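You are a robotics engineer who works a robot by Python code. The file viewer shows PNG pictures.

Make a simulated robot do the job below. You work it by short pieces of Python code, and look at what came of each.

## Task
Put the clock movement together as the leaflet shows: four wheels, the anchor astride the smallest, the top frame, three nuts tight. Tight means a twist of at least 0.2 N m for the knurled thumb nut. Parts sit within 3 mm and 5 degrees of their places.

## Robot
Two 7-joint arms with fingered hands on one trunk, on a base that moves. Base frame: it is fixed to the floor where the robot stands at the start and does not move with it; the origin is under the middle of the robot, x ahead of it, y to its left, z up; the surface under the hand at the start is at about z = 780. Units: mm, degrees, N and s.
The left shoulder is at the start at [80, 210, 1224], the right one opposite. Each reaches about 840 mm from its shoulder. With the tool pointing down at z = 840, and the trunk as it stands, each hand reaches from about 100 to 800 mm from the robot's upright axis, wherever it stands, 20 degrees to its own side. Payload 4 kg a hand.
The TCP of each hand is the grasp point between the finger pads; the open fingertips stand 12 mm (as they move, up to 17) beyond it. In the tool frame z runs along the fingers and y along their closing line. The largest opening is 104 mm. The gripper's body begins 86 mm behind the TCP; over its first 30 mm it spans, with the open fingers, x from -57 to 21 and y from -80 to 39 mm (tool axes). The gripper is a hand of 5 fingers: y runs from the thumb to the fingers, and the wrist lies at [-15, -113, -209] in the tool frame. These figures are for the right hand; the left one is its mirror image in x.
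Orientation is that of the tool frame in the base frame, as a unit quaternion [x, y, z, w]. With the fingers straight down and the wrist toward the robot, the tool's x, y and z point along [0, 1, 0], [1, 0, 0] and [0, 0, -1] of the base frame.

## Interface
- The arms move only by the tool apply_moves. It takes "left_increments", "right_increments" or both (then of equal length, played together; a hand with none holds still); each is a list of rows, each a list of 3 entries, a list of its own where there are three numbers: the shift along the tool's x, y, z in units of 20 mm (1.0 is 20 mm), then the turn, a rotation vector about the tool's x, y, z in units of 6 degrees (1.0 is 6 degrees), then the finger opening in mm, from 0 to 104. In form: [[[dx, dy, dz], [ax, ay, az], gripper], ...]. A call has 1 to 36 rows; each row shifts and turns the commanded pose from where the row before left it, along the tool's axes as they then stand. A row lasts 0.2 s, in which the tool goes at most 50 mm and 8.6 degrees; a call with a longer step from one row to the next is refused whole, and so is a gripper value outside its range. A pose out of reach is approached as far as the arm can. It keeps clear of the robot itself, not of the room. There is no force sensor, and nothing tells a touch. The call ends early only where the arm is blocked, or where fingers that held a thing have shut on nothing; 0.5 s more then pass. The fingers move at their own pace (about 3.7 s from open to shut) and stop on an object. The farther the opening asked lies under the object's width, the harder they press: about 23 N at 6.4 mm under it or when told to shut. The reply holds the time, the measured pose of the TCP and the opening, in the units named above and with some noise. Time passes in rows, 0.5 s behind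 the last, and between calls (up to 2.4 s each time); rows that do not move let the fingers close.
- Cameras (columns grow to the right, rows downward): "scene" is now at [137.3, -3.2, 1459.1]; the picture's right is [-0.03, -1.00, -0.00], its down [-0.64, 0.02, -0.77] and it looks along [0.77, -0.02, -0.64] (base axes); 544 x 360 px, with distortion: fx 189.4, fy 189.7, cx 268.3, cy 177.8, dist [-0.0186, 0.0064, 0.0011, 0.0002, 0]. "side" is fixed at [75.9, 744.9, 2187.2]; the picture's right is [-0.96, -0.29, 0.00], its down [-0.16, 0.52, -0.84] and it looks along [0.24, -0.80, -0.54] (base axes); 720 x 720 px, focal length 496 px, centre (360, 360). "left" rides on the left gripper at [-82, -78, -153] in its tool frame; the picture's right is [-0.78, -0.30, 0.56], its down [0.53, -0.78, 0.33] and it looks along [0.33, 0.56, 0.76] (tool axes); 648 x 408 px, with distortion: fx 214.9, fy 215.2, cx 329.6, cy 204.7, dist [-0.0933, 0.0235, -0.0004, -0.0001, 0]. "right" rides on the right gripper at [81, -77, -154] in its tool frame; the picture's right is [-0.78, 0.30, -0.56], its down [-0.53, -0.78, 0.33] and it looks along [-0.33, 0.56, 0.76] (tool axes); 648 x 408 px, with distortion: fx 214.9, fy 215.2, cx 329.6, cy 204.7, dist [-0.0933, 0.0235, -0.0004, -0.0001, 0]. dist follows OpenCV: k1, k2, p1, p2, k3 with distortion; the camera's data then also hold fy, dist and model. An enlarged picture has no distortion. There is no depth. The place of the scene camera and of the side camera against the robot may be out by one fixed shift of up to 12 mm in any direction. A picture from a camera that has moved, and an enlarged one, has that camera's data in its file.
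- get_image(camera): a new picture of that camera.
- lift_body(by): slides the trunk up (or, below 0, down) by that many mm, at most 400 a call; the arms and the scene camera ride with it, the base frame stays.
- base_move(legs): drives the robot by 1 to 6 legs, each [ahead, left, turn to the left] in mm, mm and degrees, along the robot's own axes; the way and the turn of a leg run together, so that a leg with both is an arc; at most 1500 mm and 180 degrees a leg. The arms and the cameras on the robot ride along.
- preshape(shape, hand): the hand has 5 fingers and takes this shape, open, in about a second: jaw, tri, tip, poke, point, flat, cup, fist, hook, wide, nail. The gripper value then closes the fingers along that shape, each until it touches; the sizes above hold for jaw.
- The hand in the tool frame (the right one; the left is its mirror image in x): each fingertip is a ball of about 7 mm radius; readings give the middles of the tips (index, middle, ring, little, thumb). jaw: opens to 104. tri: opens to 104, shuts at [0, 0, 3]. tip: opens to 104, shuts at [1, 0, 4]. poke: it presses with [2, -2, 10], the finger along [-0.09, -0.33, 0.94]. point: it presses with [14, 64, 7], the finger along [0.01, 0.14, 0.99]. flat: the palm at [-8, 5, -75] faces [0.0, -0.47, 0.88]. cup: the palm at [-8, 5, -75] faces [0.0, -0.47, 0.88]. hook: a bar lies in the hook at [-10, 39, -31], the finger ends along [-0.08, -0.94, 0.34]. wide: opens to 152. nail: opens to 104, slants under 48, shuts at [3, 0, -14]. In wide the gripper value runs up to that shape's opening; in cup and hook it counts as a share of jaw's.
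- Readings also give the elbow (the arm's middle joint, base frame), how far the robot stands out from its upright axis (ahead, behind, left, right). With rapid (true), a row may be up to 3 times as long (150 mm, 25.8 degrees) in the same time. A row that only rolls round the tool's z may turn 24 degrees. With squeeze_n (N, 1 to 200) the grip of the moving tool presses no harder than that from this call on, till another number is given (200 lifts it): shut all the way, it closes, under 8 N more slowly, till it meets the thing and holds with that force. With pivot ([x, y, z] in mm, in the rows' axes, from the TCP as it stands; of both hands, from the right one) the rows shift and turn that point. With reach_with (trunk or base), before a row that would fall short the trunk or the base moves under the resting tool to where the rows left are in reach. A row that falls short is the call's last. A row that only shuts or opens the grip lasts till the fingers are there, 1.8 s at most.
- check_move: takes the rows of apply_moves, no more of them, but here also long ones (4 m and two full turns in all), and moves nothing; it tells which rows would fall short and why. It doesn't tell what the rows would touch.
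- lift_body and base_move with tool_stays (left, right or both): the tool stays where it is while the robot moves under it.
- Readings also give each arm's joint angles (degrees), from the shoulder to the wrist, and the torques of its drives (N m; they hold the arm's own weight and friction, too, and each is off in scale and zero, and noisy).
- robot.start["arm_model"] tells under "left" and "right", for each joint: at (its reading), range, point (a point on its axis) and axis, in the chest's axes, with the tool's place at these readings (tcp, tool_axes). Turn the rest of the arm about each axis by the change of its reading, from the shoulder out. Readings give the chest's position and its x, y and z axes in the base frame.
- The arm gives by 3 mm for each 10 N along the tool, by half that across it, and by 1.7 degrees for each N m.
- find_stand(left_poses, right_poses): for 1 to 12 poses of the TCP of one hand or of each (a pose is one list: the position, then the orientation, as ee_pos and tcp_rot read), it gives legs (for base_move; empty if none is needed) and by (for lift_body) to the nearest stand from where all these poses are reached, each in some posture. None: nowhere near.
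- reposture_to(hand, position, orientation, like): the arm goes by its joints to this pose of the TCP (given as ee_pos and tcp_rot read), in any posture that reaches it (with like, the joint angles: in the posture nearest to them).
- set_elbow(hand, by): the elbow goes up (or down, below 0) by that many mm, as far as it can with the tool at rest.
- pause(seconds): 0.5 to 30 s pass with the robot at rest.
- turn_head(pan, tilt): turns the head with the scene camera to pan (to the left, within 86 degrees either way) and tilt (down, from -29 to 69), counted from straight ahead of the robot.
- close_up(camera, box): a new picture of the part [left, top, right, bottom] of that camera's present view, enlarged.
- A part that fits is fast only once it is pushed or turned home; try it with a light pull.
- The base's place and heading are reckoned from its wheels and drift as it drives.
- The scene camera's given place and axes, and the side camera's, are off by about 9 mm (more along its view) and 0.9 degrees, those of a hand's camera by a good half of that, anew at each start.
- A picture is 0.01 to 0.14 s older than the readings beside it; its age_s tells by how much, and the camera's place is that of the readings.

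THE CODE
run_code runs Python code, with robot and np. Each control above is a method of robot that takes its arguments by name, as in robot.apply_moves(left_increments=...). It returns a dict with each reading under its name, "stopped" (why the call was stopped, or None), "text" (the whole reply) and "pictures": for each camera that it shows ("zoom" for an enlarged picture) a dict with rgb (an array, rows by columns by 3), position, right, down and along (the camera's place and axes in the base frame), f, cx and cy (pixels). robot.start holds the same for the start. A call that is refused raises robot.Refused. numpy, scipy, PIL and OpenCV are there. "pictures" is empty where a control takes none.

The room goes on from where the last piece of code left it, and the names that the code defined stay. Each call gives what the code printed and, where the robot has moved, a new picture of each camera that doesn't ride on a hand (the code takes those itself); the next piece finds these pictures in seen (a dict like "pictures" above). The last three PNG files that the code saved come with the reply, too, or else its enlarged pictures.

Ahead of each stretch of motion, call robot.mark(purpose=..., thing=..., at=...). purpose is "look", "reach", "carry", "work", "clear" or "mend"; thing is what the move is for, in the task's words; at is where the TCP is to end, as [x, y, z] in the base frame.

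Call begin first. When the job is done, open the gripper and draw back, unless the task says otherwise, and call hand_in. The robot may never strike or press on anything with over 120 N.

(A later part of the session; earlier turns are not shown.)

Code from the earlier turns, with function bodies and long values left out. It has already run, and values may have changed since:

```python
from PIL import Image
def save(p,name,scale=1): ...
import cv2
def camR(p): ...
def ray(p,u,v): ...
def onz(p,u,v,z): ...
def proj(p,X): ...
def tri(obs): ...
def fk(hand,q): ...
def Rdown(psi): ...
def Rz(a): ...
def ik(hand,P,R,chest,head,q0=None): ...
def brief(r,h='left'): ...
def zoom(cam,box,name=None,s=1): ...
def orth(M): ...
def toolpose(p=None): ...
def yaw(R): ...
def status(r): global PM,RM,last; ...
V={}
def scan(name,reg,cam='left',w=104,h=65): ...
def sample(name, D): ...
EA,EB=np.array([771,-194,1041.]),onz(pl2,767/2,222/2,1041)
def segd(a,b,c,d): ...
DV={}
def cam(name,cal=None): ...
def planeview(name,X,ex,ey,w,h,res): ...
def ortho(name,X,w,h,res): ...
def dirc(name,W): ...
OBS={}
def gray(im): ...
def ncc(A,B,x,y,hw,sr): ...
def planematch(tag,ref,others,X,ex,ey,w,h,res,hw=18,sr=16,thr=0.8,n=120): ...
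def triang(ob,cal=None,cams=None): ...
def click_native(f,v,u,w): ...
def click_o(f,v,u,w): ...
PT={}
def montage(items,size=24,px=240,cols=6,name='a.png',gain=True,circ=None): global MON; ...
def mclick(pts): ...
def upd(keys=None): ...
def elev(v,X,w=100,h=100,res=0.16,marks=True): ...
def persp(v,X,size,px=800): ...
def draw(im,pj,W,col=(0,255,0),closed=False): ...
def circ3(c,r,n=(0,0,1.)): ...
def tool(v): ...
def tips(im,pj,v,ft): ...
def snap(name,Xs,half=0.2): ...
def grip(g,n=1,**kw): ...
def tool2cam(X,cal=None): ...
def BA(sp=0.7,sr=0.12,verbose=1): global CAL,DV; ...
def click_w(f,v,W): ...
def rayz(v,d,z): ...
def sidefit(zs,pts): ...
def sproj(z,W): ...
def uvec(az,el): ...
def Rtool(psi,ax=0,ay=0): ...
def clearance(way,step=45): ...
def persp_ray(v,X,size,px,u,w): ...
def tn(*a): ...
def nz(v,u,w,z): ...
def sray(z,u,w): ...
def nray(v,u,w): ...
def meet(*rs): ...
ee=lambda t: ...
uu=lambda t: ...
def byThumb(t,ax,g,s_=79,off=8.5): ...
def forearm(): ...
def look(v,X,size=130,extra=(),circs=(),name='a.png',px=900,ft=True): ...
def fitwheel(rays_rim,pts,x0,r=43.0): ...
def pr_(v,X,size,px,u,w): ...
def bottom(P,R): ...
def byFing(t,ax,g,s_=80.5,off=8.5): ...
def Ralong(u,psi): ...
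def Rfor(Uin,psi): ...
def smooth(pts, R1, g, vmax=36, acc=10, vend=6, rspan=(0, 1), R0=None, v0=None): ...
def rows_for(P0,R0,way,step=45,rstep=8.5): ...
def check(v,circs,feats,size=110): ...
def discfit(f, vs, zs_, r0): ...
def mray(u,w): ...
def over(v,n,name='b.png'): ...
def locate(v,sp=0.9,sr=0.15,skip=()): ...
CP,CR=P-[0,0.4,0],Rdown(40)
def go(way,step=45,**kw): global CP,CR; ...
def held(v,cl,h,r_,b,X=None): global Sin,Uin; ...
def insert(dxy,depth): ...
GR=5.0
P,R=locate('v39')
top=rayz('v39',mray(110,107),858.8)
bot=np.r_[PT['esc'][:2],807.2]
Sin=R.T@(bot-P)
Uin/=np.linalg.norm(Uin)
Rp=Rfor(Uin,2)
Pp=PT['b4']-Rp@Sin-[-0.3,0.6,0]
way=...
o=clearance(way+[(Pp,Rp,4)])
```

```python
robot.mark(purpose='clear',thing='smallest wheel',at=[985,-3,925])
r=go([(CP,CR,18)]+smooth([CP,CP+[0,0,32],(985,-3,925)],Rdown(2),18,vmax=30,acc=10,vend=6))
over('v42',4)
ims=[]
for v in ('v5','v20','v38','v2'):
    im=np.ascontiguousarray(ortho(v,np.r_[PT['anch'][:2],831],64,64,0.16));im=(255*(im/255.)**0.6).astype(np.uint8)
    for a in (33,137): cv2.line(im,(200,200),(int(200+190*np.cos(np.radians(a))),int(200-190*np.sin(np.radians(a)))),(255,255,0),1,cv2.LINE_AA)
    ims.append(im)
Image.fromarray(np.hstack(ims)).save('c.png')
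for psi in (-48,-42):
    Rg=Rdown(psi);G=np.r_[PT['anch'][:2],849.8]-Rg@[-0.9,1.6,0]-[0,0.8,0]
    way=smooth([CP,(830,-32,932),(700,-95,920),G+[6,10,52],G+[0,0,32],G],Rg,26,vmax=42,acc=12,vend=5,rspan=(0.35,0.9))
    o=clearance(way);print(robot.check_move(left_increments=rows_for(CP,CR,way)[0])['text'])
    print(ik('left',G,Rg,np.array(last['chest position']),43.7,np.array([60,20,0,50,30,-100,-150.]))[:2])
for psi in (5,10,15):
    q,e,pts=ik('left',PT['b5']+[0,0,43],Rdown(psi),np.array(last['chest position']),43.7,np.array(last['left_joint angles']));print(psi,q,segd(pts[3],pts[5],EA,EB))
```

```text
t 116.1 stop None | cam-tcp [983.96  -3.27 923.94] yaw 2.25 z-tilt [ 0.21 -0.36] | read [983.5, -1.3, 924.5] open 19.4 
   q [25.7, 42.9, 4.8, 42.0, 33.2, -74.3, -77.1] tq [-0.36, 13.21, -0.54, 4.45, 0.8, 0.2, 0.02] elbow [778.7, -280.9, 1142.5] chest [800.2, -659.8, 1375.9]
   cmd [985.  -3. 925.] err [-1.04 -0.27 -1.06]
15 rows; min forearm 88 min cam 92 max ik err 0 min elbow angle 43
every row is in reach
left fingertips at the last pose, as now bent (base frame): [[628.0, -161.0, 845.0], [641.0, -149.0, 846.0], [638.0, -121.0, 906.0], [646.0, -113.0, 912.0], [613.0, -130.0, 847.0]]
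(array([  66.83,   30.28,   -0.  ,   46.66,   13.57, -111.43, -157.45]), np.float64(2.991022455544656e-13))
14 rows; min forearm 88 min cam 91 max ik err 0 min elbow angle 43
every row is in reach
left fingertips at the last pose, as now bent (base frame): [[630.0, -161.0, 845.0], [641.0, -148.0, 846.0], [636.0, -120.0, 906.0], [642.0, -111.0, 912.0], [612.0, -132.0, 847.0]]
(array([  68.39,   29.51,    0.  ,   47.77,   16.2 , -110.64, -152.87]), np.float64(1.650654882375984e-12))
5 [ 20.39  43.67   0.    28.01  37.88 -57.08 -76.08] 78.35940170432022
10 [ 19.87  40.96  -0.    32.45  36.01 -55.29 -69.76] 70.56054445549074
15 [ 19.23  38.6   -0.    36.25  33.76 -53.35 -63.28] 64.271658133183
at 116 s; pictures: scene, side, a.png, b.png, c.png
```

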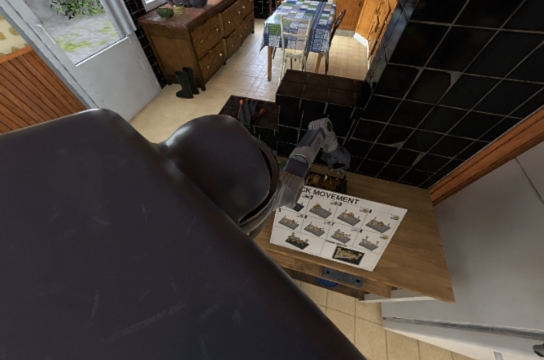

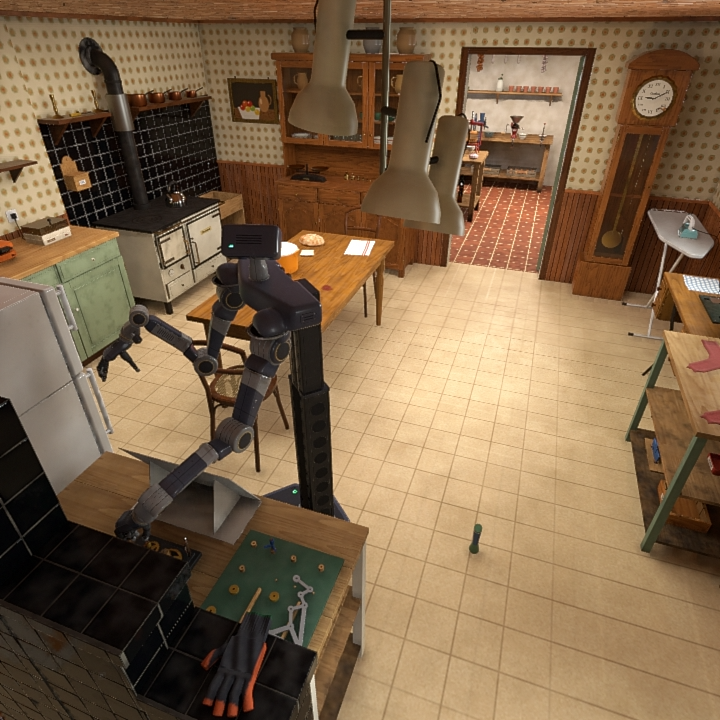

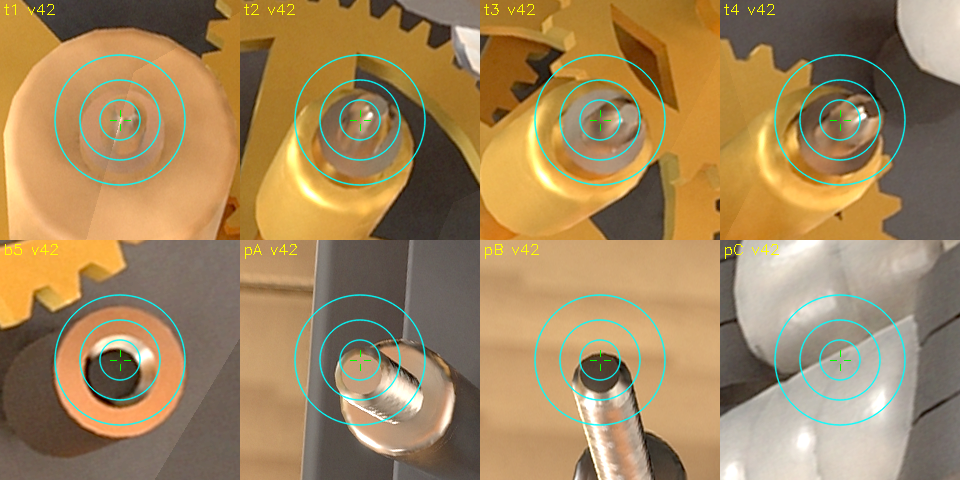

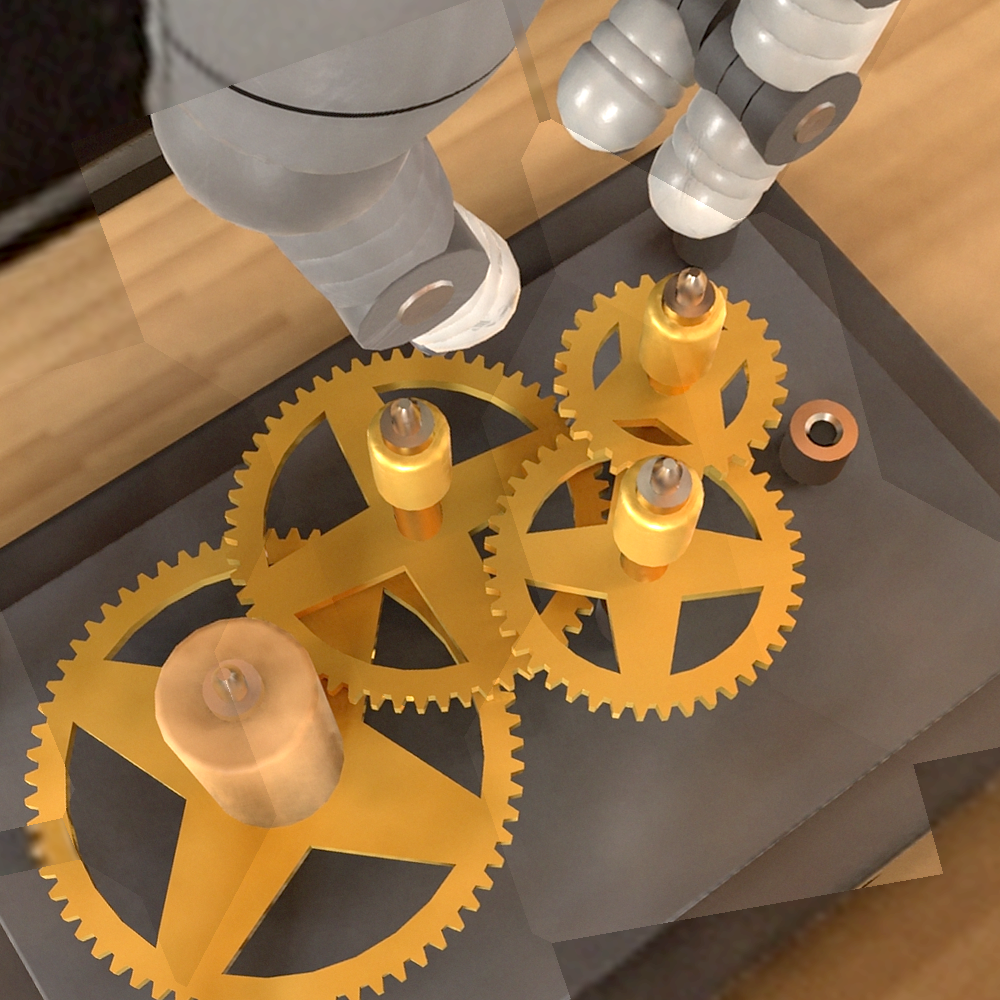

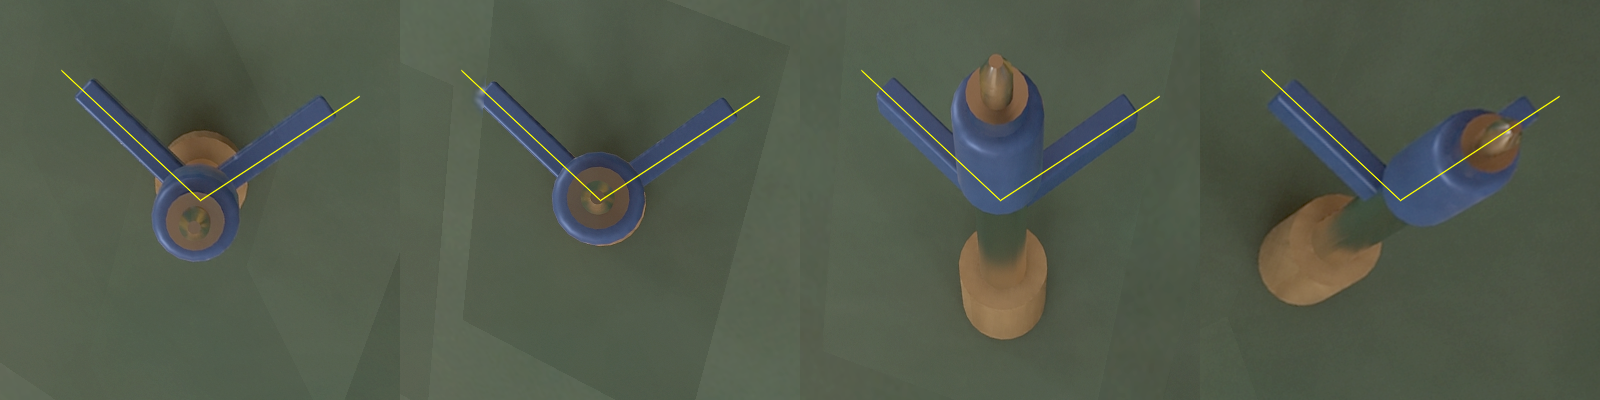

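```python
mclick([(121,130),(359,132),(604,131),(841,132),(120,371),(359,374),(601,374)]);locate('v42')
Rg=Rdown(-47);G=np.r_[PT['anch'][:2],849.8]-Rg@[-0.7,1.5,0]-[-0.3,0.8,0]
way=smooth([CP,(830,-32,932),(700,-95,915),G+[6,10,48],G+[0,0,30],G],Rg,26,vmax=42,acc=12,vend=5,rspan=(0.35,0.92))
robot.mark(purpose='reach',thing='anchor',at=G.tolist())
r=go(way)
look('v43',G-[0,0,10],110,circs=[(PT['anch'],4)],extra=[PT['sock1'],PT['pA'],PT['pC']],px=1000,name='b.png')
montage([(f,'v43') for f in ('anch','sock1','pA','pB','pC')],px=240,cols=5,circ=[2,4,6.5])
```

```text
locate v42 [ 0.08 -0.   -0.07] [-0.14  1.01 -0.29] {'pA': 1.5, 'pB': 1.4, 'b5': 0.9, 't1': 1.7, 't2': 1.1, 't3': 1.8, 't4': 0.5}
t 119.8 stop None | cam-tcp [ 626.14 -143.9   849.64] yaw -46.95 z-tilt [ 0.17 -0.15] | read [625.4, -142.2, 850.1] open 27.5 
   q [81.0, 32.6, -29.4, 46.3, 34.4, -108.4, -149.4] tq [-0.29, 9.77, 0.08, 3.69, 0.47, -0.52, -0.02] elbow [618.1, -339.5, 1112.1] chest [798.5, -660.9, 1375.0]
   cmd [ 625.31 -145.23  849.8 ] err [ 0.83  1.33 -0.16]
at 120 s; pictures: scene, side, b.png, a.png
```

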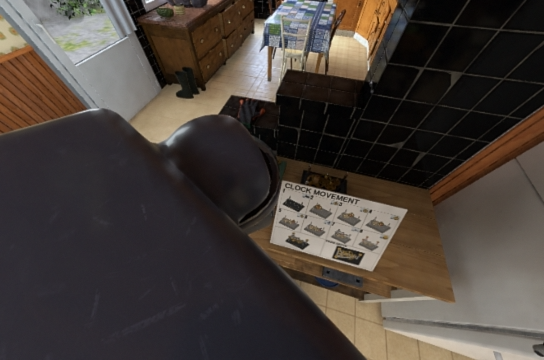

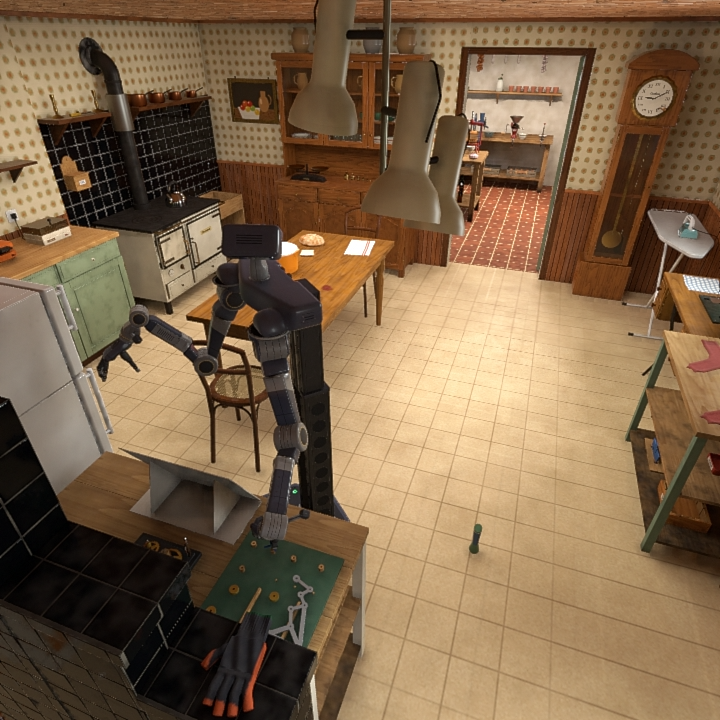

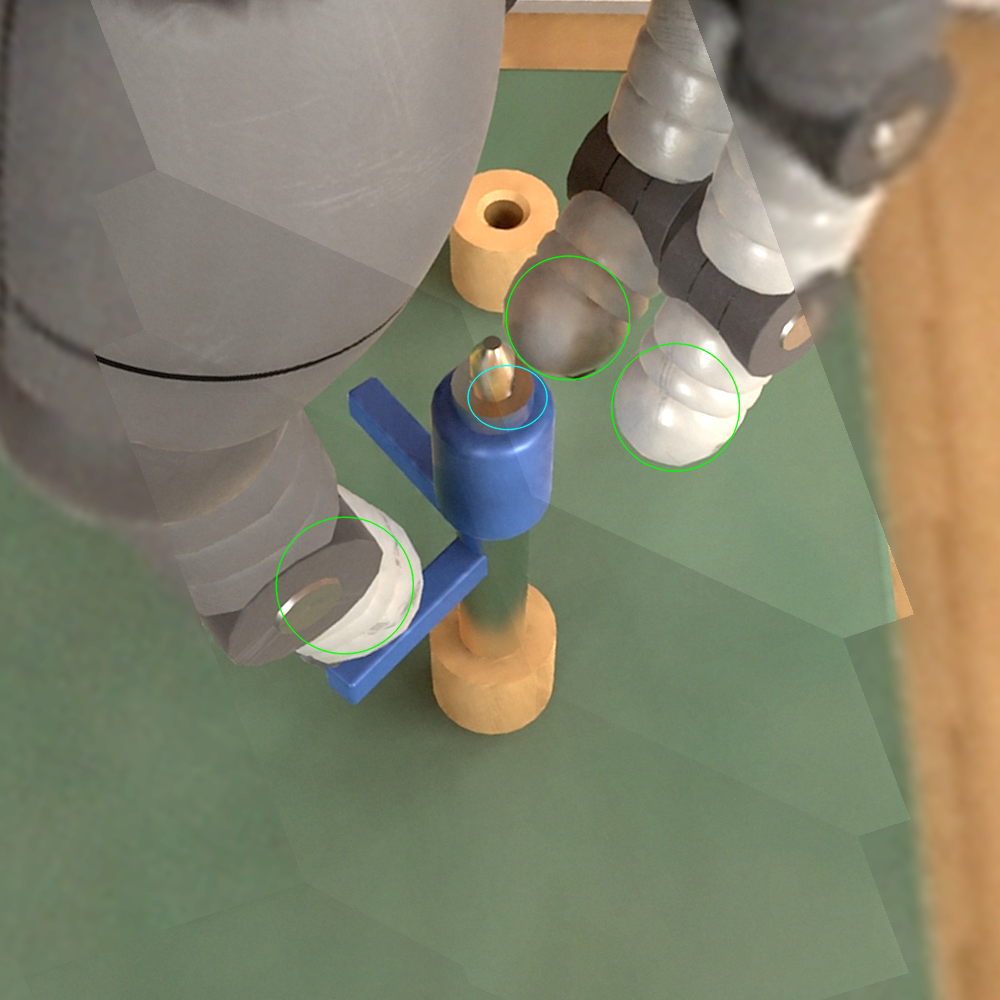

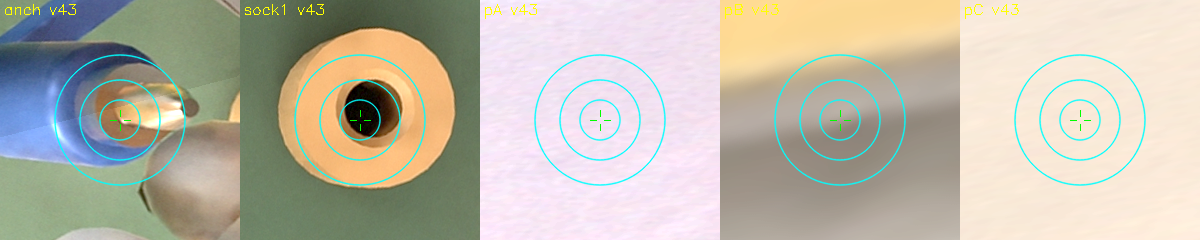

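```python
PT['sock4']=np.r_[PT['esc'][:2],807.3]
mclick([(135,106),(374,108)]);OBS['sock4']={'v43':persp_ray('v43',G-[0,0,10],110,1000,504,209)}
P,R=locate('v43');e=R.T@(PT['anch']-P);print(e)
GR=5.0;d=R@np.r_[e[:2]-[-0.7,1.5],0]
r=go([(CP+d,CR,20),(CP+d,CR,GR)]) if np.linalg.norm(d)>1 else grip(GR,1)
print(r['left_fingertips'])
look('v44',G-[0,0,10],110,circs=[(PT['anch'],4)],extra=[PT['sock1']],px=1000,name='b.png',ft=False)
montage([(f,'v44') for f in ('anch','sock1','sock4')],px=240,cols=3,circ=[2,4,6.5])
```

```text
locate v43 [-0.04  0.03 -0.13] [-1.27 -1.02 -0.07] {'anch': 0.5, 'sock1': 0.3, 'sock4': 0.4}
[ 0.05  1.07 -9.16]
t 121.3 stop None | cam-tcp [ 625.97 -144.62  850.04] yaw -47.01 z-tilt [ 0.22 -0.15] | read [624.9, -142.6, 850.4] open 7.6 
   q [80.8, 32.6, -29.4, 46.3, 34.5, -108.3, -149.3] tq [-0.05, 10.05, 0.05, 3.8, 0.36, -0.59, 0.02] elbow [618.0, -340.5, 1114.9] chest [798.6, -661.0, 1375.0]
   tips [[-7.6, 2.4, 0.8], [9.5, 11.7, 4.4], [25.2, -6.9, -61.2], [36.0, -8.2, -66.8], [-1.3, -5.5, 0.7]]
[[-7.6, 2.4, 0.8], [9.5, 11.7, 4.4], [25.2, -6.9, -61.2], [36.0, -8.2, -66.8], [-1.3, -5.5, 0.7]]
at 121 s; pictures: scene, side, b.png, a.png
```

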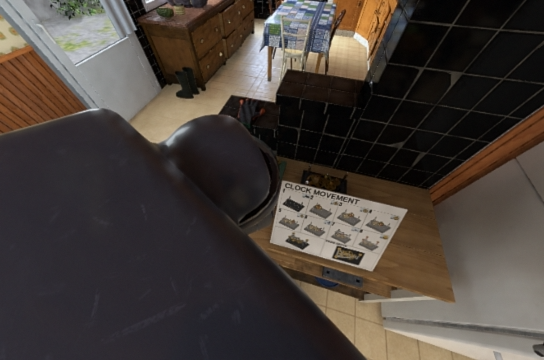

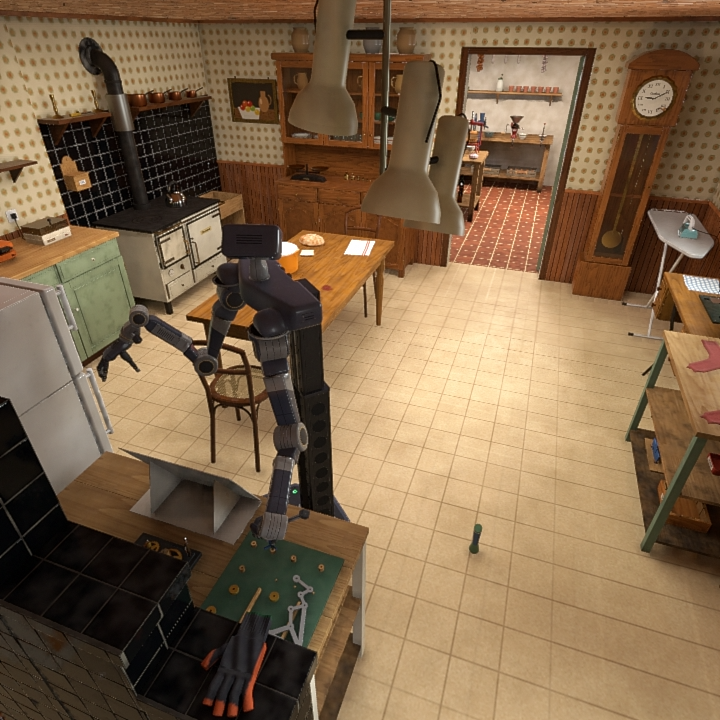

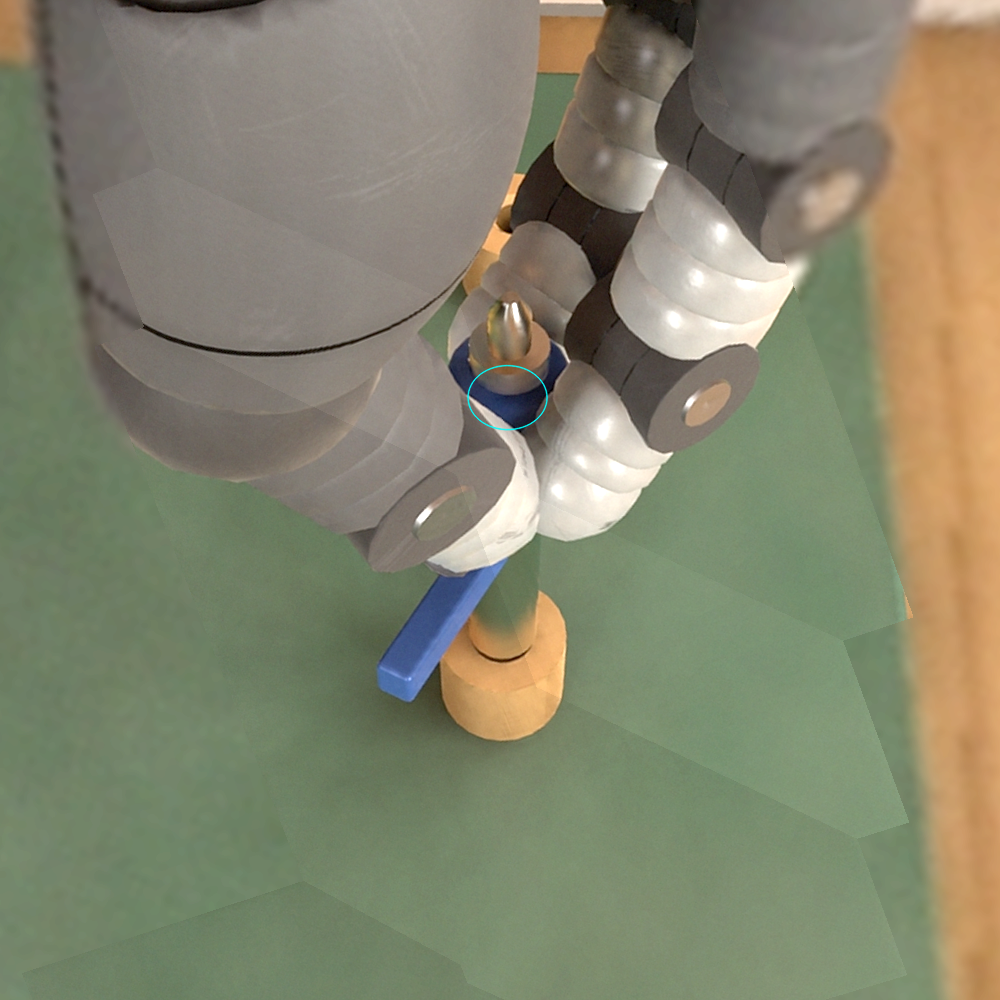

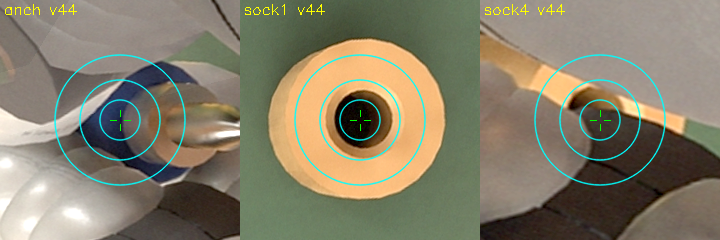

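```python
d=R@np.r_[e[:2]-[-1.4,1.9],0]
robot.mark(purpose='mend',thing='anchor',at=(CP+d).tolist())
r=go([(CP,CR,21),(CP+d,CR,21)])
look('v45',G-[0,0,10],110,circs=[(PT['anch'],4)],extra=[PT['sock1']],px=1000,name='b.png')
montage([(f,'v45') for f in ('anch','sock1','sock4')],px=240,cols=3,circ=[2,4,6.5])
```

```text
t 123.0 stop None | cam-tcp [ 625.78 -141.27  849.22] yaw -46.96 z-tilt [ 0.26 -0.21] | read [625.2, -141.0, 851.3] open 20.4 
   q [80.6, 32.9, -29.3, 45.9, 34.6, -108.3, -149.3] tq [-0.02, 9.63, 0.01, 3.88, 0.44, -0.56, 0.0] elbow [619.6, -338.5, 1114.1] chest [798.5, -660.9, 1375.0]
   cmd [ 625.81 -143.64  849.8 ] err [-0.03  2.38 -0.57]
at 123 s; pictures: scene, side, b.png, a.png
```

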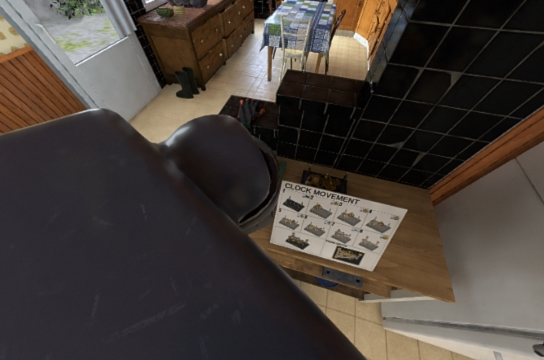

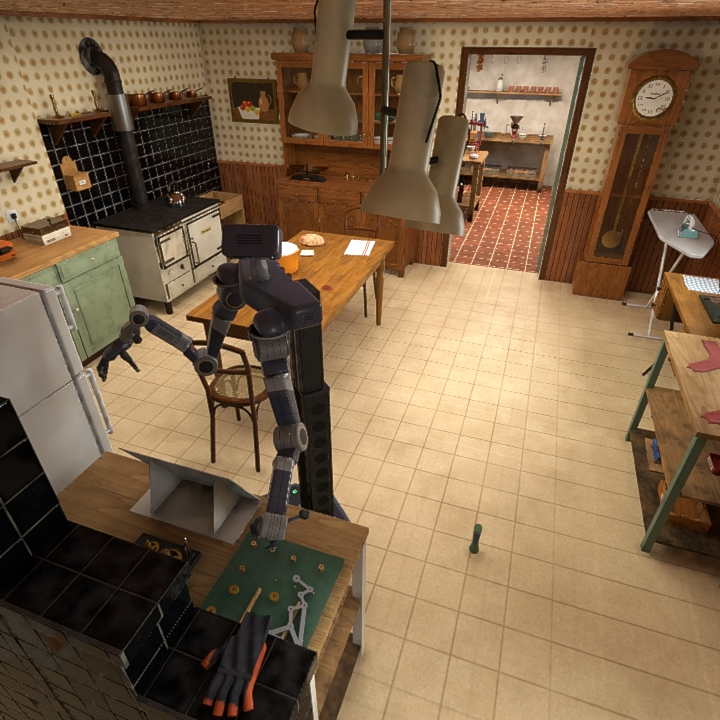

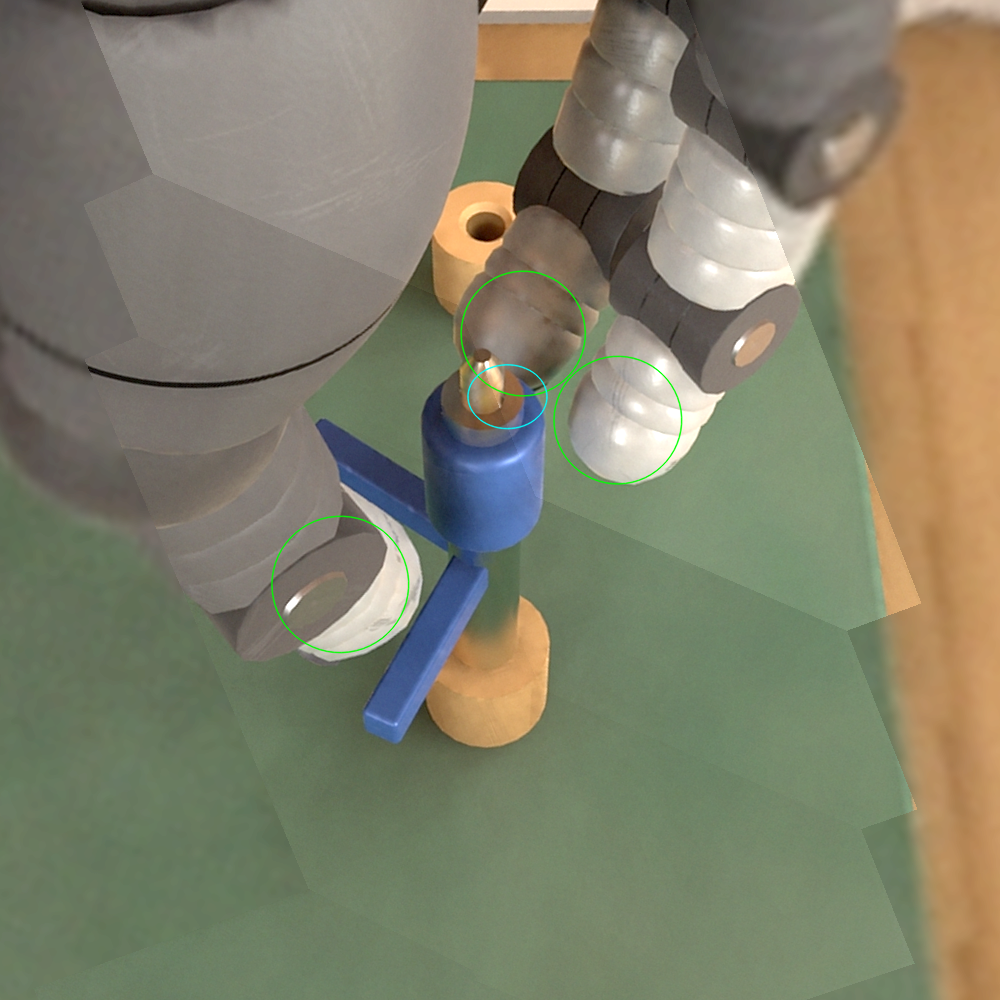

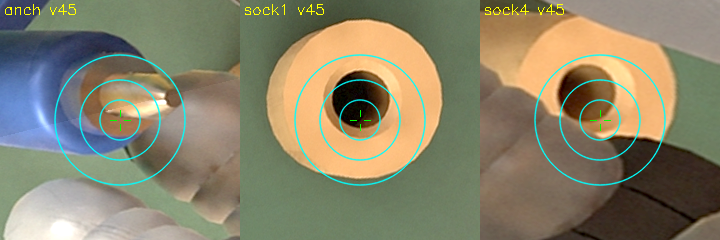

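```python
mclick([(121,95),(362,98),(597,93)]);P,R=locate('v45');e=R.T@(PT['anch']-P);print(e)
r=grip(GR,1)
look('v46',G-[0,0,10],110,circs=[(PT['anch'],4)],extra=[PT['sock1']],px=1000,name='b.png',ft=False)
montage([(f,'v46') for f in ('anch','sock1','sock4')],px=240,cols=3,circ=[2,4,6.5])
```

```text
locate v45 [-0.07 -0.08 -0.17] [-0.55 -1.91  0.26] {'anch': 0.8, 'sock1': 0.4, 'sock4': 0.6}
[-1.5   1.81 -9.02]
t 124.0 stop None | cam-tcp [ 626.16 -141.18  848.81] yaw -46.96 z-tilt [ 0.26 -0.21] | read [625.6, -140.9, 850.9] open 8.2 
   q [80.5, 32.9, -29.3, 45.8, 34.6, -108.2, -149.3] tq [-0.07, 9.58, 0.05, 3.93, 0.5, -0.56, -0.01] elbow [620.7, -339.2, 1114.7] chest [798.5, -661.0, 1375.0]
   tips [[-8.0, 7.5, 3.9], [9.5, 9.6, 2.8], [24.9, -6.5, -60.1], [35.2, -8.0, -65.2], [-0.6, -9.3, 2.1]]
at 124 s; pictures: scene, side, b.png, a.png
```

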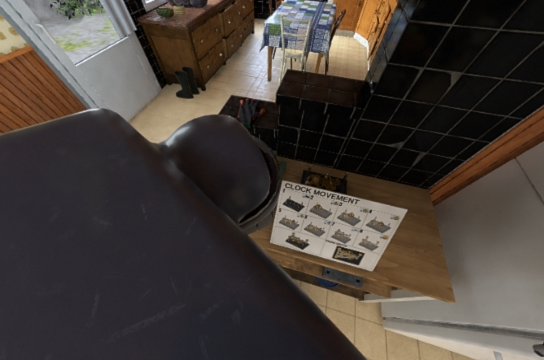

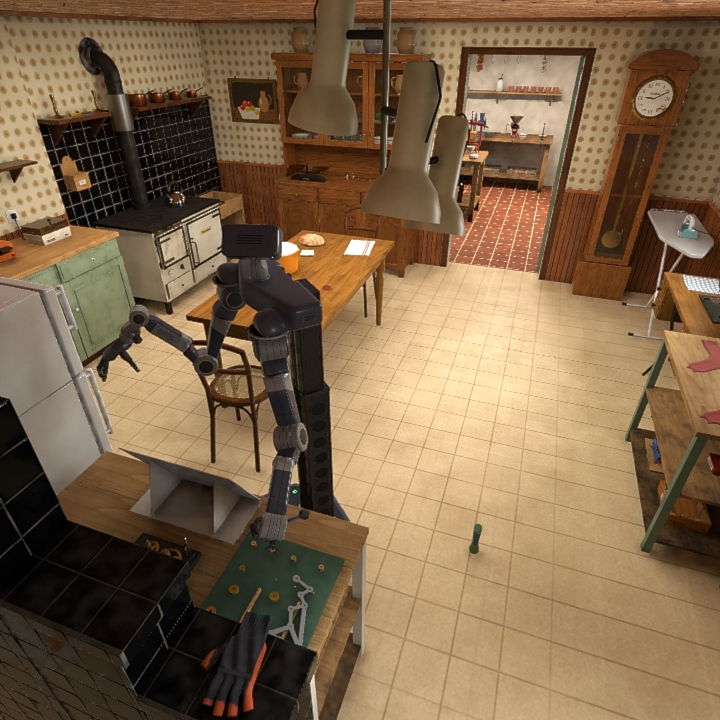

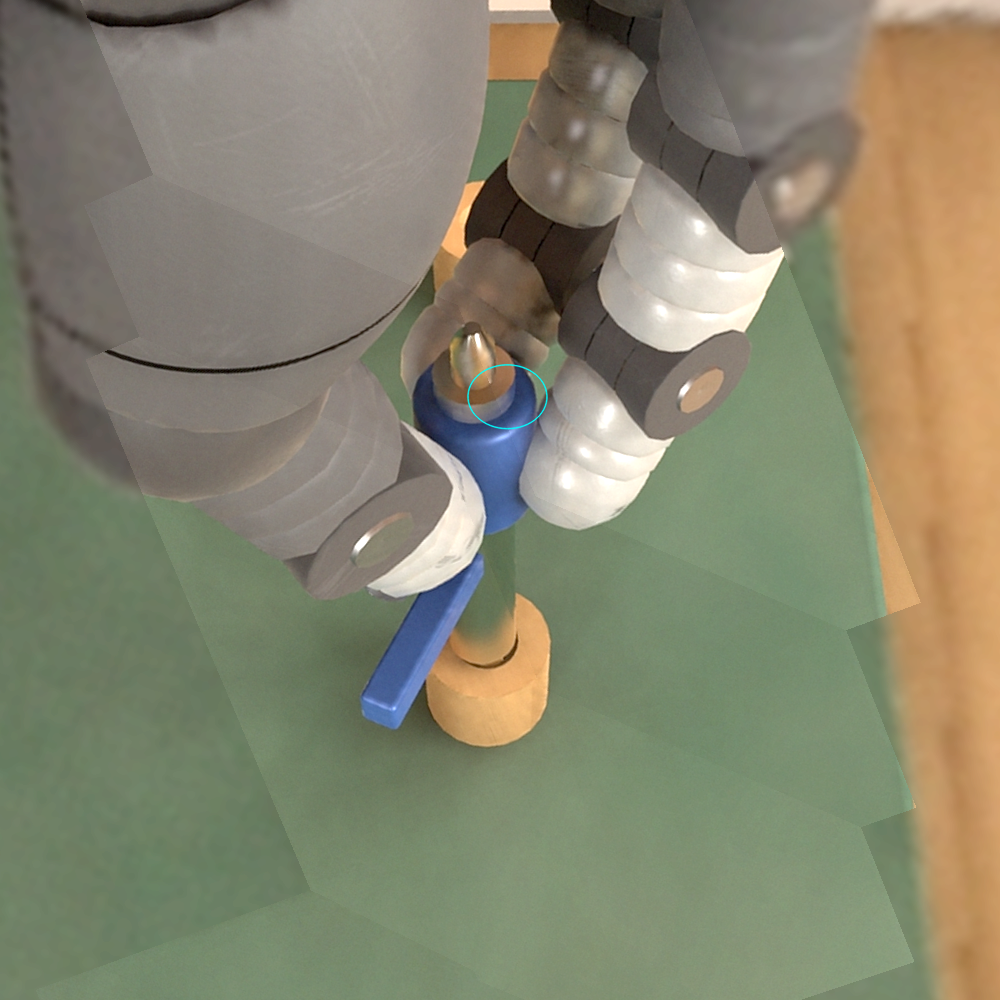

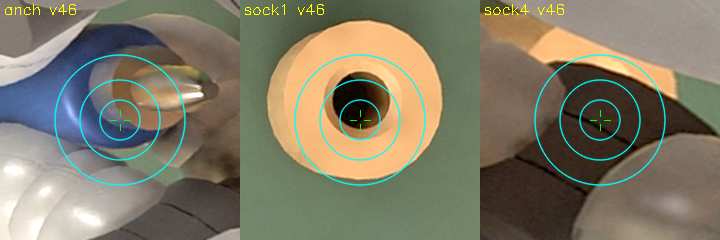

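```python
mclick([(362,99)]);DV['v46']=np.r_[DV['v45'][:3],np.array(V['v45'][0]['position'])+DV['v45'][3:]-V['v46'][0]['position']]
rs=[];_d=DV.pop('v46')
rs=[persp_ray('v46',G-[0,0,10],110,1000,*q) for q in [(378,708),(474,374),(473,327)]];DV['v46']=_d
P,R=tool('v46');top=rayz('v46',rs[1],858.9);bot=np.r_[PT['anch'][:2],807.3];u=(top-bot)/np.linalg.norm(top-bot)
Sin=R.T@(bot-P);Uin=R.T@u;print(Sin,Uin,R.T@(top-P))
o,Rc=cam('v46');d=Rc@rs[0];C=bot+24.5*u;E=o+d*((C-o)@u)/(d@u);print('arm',np.linalg.norm(E-C),np.degrees(np.arctan2(*(E-C)[1::-1])));Ain=R.T@(E-C)
tgt=np.degrees(np.arctan2(*(PT['b4']-PT['b5'])[1::-1]))+50;print(tgt)
for psi in (-14,-11,-8,-5):
    Rp=Rfor(Uin,psi);Pp=PT['b5']-Rp@Sin;a=Rp@Ain
    q,e,pts=ik('left',Pp,Rp,np.array(last['chest position']),43.7,np.array([20,44,0,28,37,-57,-76.]))
    print(psi,np.degrees(np.arctan2(a[1],a[0]))%360,q,e,segd(pts[3],pts[5],EA,EB),'b4 in tool',Rp.T@(PT['t4']-Pp))
```

```text
[-1.53  1.42 42.35] [ 0.05  0.04 -1.  ] [ 0.92  3.23 -9.24]
arm 26.00048866966394 150.83708676111172
190.78092958140564
-14 184.02333163630786 [  22.18   55.6    -0.      6.31   44.77  -60.35 -103.26] 1.3243331460599802e-11 115.59375097595445 b4 in tool [ 14.48 -25.53  -9.66]
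-11 187.02333163630786 [ 22.06  51.84  -0.    13.2   43.8  -60.63 -98.45] 1.7486284028697817e-13 102.67345514780389 b4 in tool [ 15.97 -24.79  -9.57]
-8 190.0233316363079 [ 21.89  48.98  -0.    18.27  43.02 -60.25 -94.29] 1.577295762598562e-12 93.03860363066875 b4 in tool [ 17.41 -23.96  -9.47]
-5 193.02333163630786 [ 21.69  46.57  -0.    22.44  42.25 -59.52 -90.39] 1.8506696431871398e-12 85.21645700055633 b4 in tool [ 18.81 -23.06  -9.37]
at 124 s; pictures: none, as the robot has not moved
```

```python
Rp=Rfor(Uin,-7.2);Pp=PT['b5']-Rp@Sin-[-0.6,0.8,0]
way=smooth([CP,CP+[0,0,16],CP+[0,0,28],CP+[25,25,58],(745,-60,925),(835,-15,960),Pp+[-45,0,97],Pp+[2,-1,62],Pp+[0,0,16]],Rp,GR,vmax=30,acc=5,vend=3,rspan=(0.05,0.6))
o=clearance(way+[(Pp,Rp,4)])
if max(a[2] for a in o)==0 and min(a[0] for a in o)>62 and min(a[3] for a in o)>12:
    robot.mark(purpose='carry',thing='anchor',at=Pp.tolist())
    r=go(way);print(forearm(),r['left_fingertips'])
    check('v47',[(0,4),(51.7,4),(-10,1)],('b5','pC','t1','t2','t3','t4','c1'))
```

```text
25 rows; min forearm 90 min cam 102 max ik err 0 min elbow angle 19
t 129.3 stop None | cam-tcp [1036.09  -22.48  876.14] yaw -7.50 z-tilt [2.52 2.11] | read [1036.0, -20.7, 875.6] open 6.0 
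   q [25.6, 47.4, -14.1, 24.9, 52.5, -61.7, -88.5] tq [-0.15, 13.09, 0.07, 4.93, 0.88, 0.09, 0.05] elbow [780.8, -259.2, 1159.4] chest [800.2, -659.2, 1375.3]
   cmd [1034.72  -24.84  877.12] err [ 1.37  2.36 -0.99]
95 [[-9.2, 8.3, 4.9], [9.5, 9.8, 4.5], [24.3, -5.1, -61.8], [36.1, -7.6, -67.8], [0.1, -12.0, 2.6]]
at 129 s; pictures: scene, side, b.png, a.png
```

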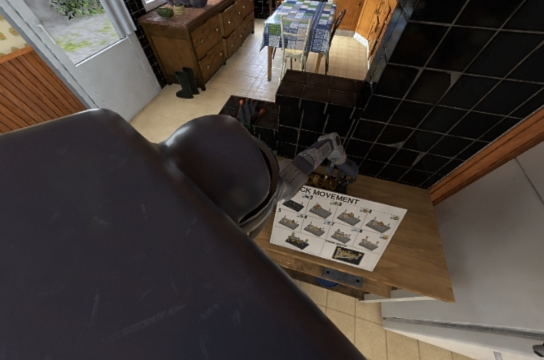

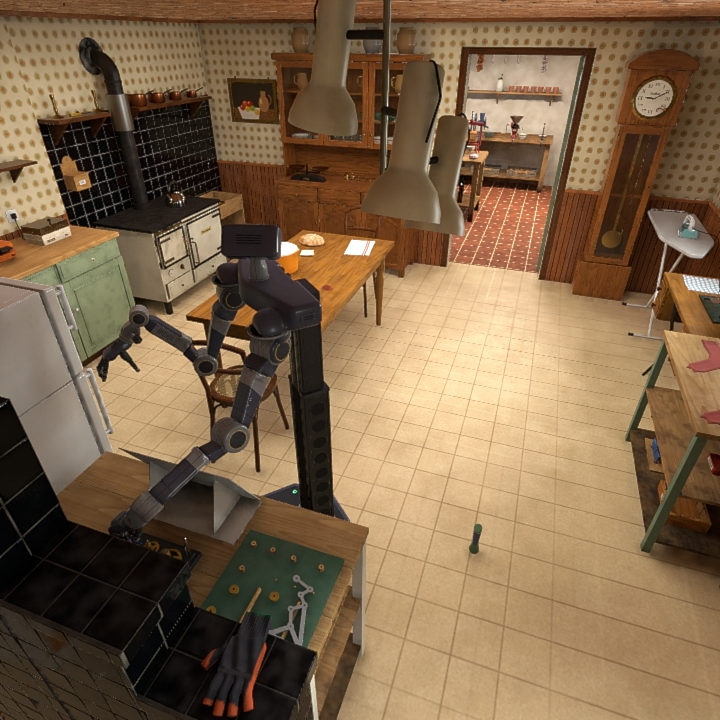

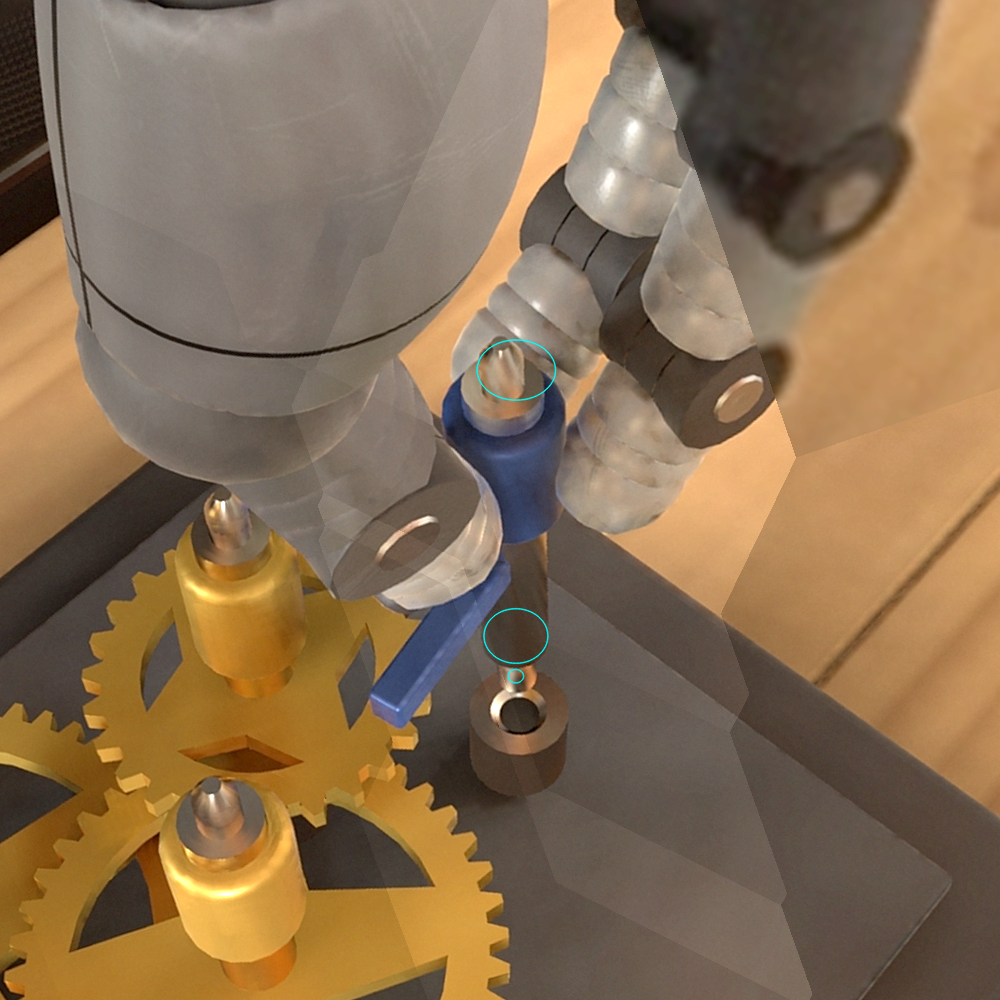

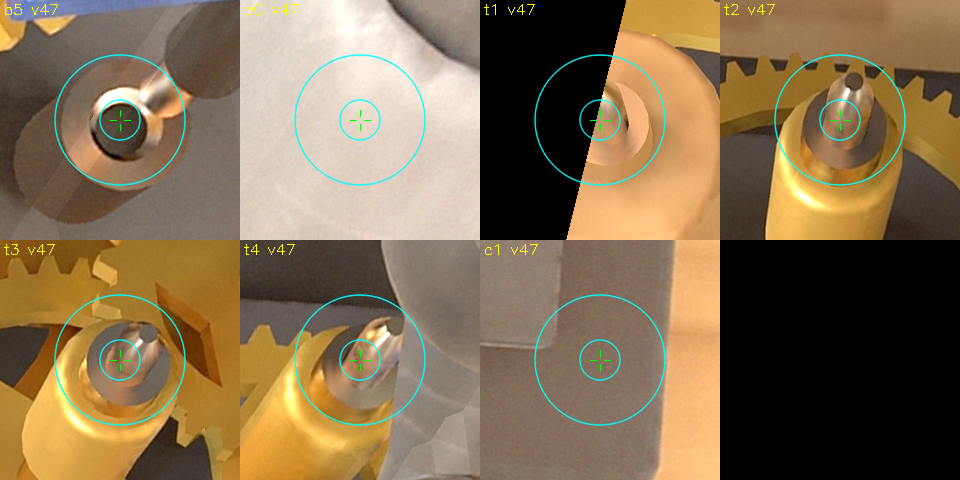

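```python
mclick([(125,123),(843,125),(128,365),(365,368)])
rs=[persp_ray('v47',PM-[0,0,10],110,1000,*q) for q in [(389,703),(503,387),(515,637)]]
P,R=locate('v47');o,Rc=cam('v47');D=[Rc@d for d in rs]
for slip in (0,1,2):
    bot=rayz('v47',rs[2],(P+R@Sin)[2]-slip);top=rayz('v47',rs[1],bot[2]+51.7);u=(top-bot)/np.linalg.norm(top-bot)
    C=bot+24.5*u;E=o+D[0]*((C-o)@u)/(D[0]@u)
    print(slip,'tip',bot-10*u-PT['b5'],'top',top-PT['b5'],'arm',np.linalg.norm(E-C),np.degrees(np.arctan2(*(E-C)[1::-1]))%360,'grip pt',R.T@(bot+40*u-P))
```

```text
locate v47 [-0.03 -0.05 -0.11] [-0.8   0.77 -0.08] {'b5': 1.1, 't2': 1.9, 't3': 2.1, 't4': 2.2}
0 tip [1.85 1.66 4.99] top [-1.27  1.72 66.67] arm 25.22007199470378 186.37414698531538 grip pt [-0.24  0.77  2.36]
1 tip [2.31 2.   3.99] top [-0.62  2.21 65.67] arm 25.417466136659165 186.463107526696 grip pt [0.26 1.27 3.4 ]
2 tip [2.77 2.34 2.98] top [ 0.03  2.71 64.67] arm 25.61568358963676 186.5515703668366 grip pt [0.76 1.78 4.44]
at 129 s; pictures: none, as the robot has not moved
```

```python
slip=1;bot=rayz('v47',rs[2],(P+R@Sin)[2]-slip);top=rayz('v47',rs[1],bot[2]+51.7);u=(top-bot)/np.linalg.norm(top-bot)
Sin=R.T@(bot-P);Uin=R.T@u;bias=P-CP;Rp=Rfor(Uin,-3);Pp=PT['b5']-Rp@Sin-bias;print(bias,Pp)
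robot.mark(purpose='carry',thing='anchor',at=Pp.tolist())
t0=np.array(last['left_joint torques'])
r=go([(Pp+[0,0,13.5],Rp,GR,2.5),(Pp+[0,0,12.5],Rp,GR),(Pp+[0,0,6],Rp,GR,1.7)]);print(np.array(r['left_joint torques'])-t0)
check('v48',[(0,4),(51.7,4)],('t2','t3','t4','t5','c1'))
```

```text
[ 0.83  2.87 -1.04] [1034.96  -27.13  863.26]
t 131.8 stop None | cam-tcp [1034.15  -25.84  869.73] yaw -3.04 z-tilt [-0.35  2.01] | read [1033.2, -23.9, 869.3] open 6.0 
   q [25.2, 45.3, -15.4, 28.4, 48.9, -59.6, -80.8] tq [-0.01, 12.77, -0.03, 4.5, 0.76, 0.11, -0.02] elbow [776.6, -267.0, 1154.1] chest [800.3, -659.2, 1375.3]
   cmd [1034.96  -27.13  869.26] err [-0.82  1.29  0.47]
[ 0.14 -0.32 -0.1  -0.43 -0.12  0.02 -0.07]
at 132 s; pictures: scene, side, b.png, a.png
```

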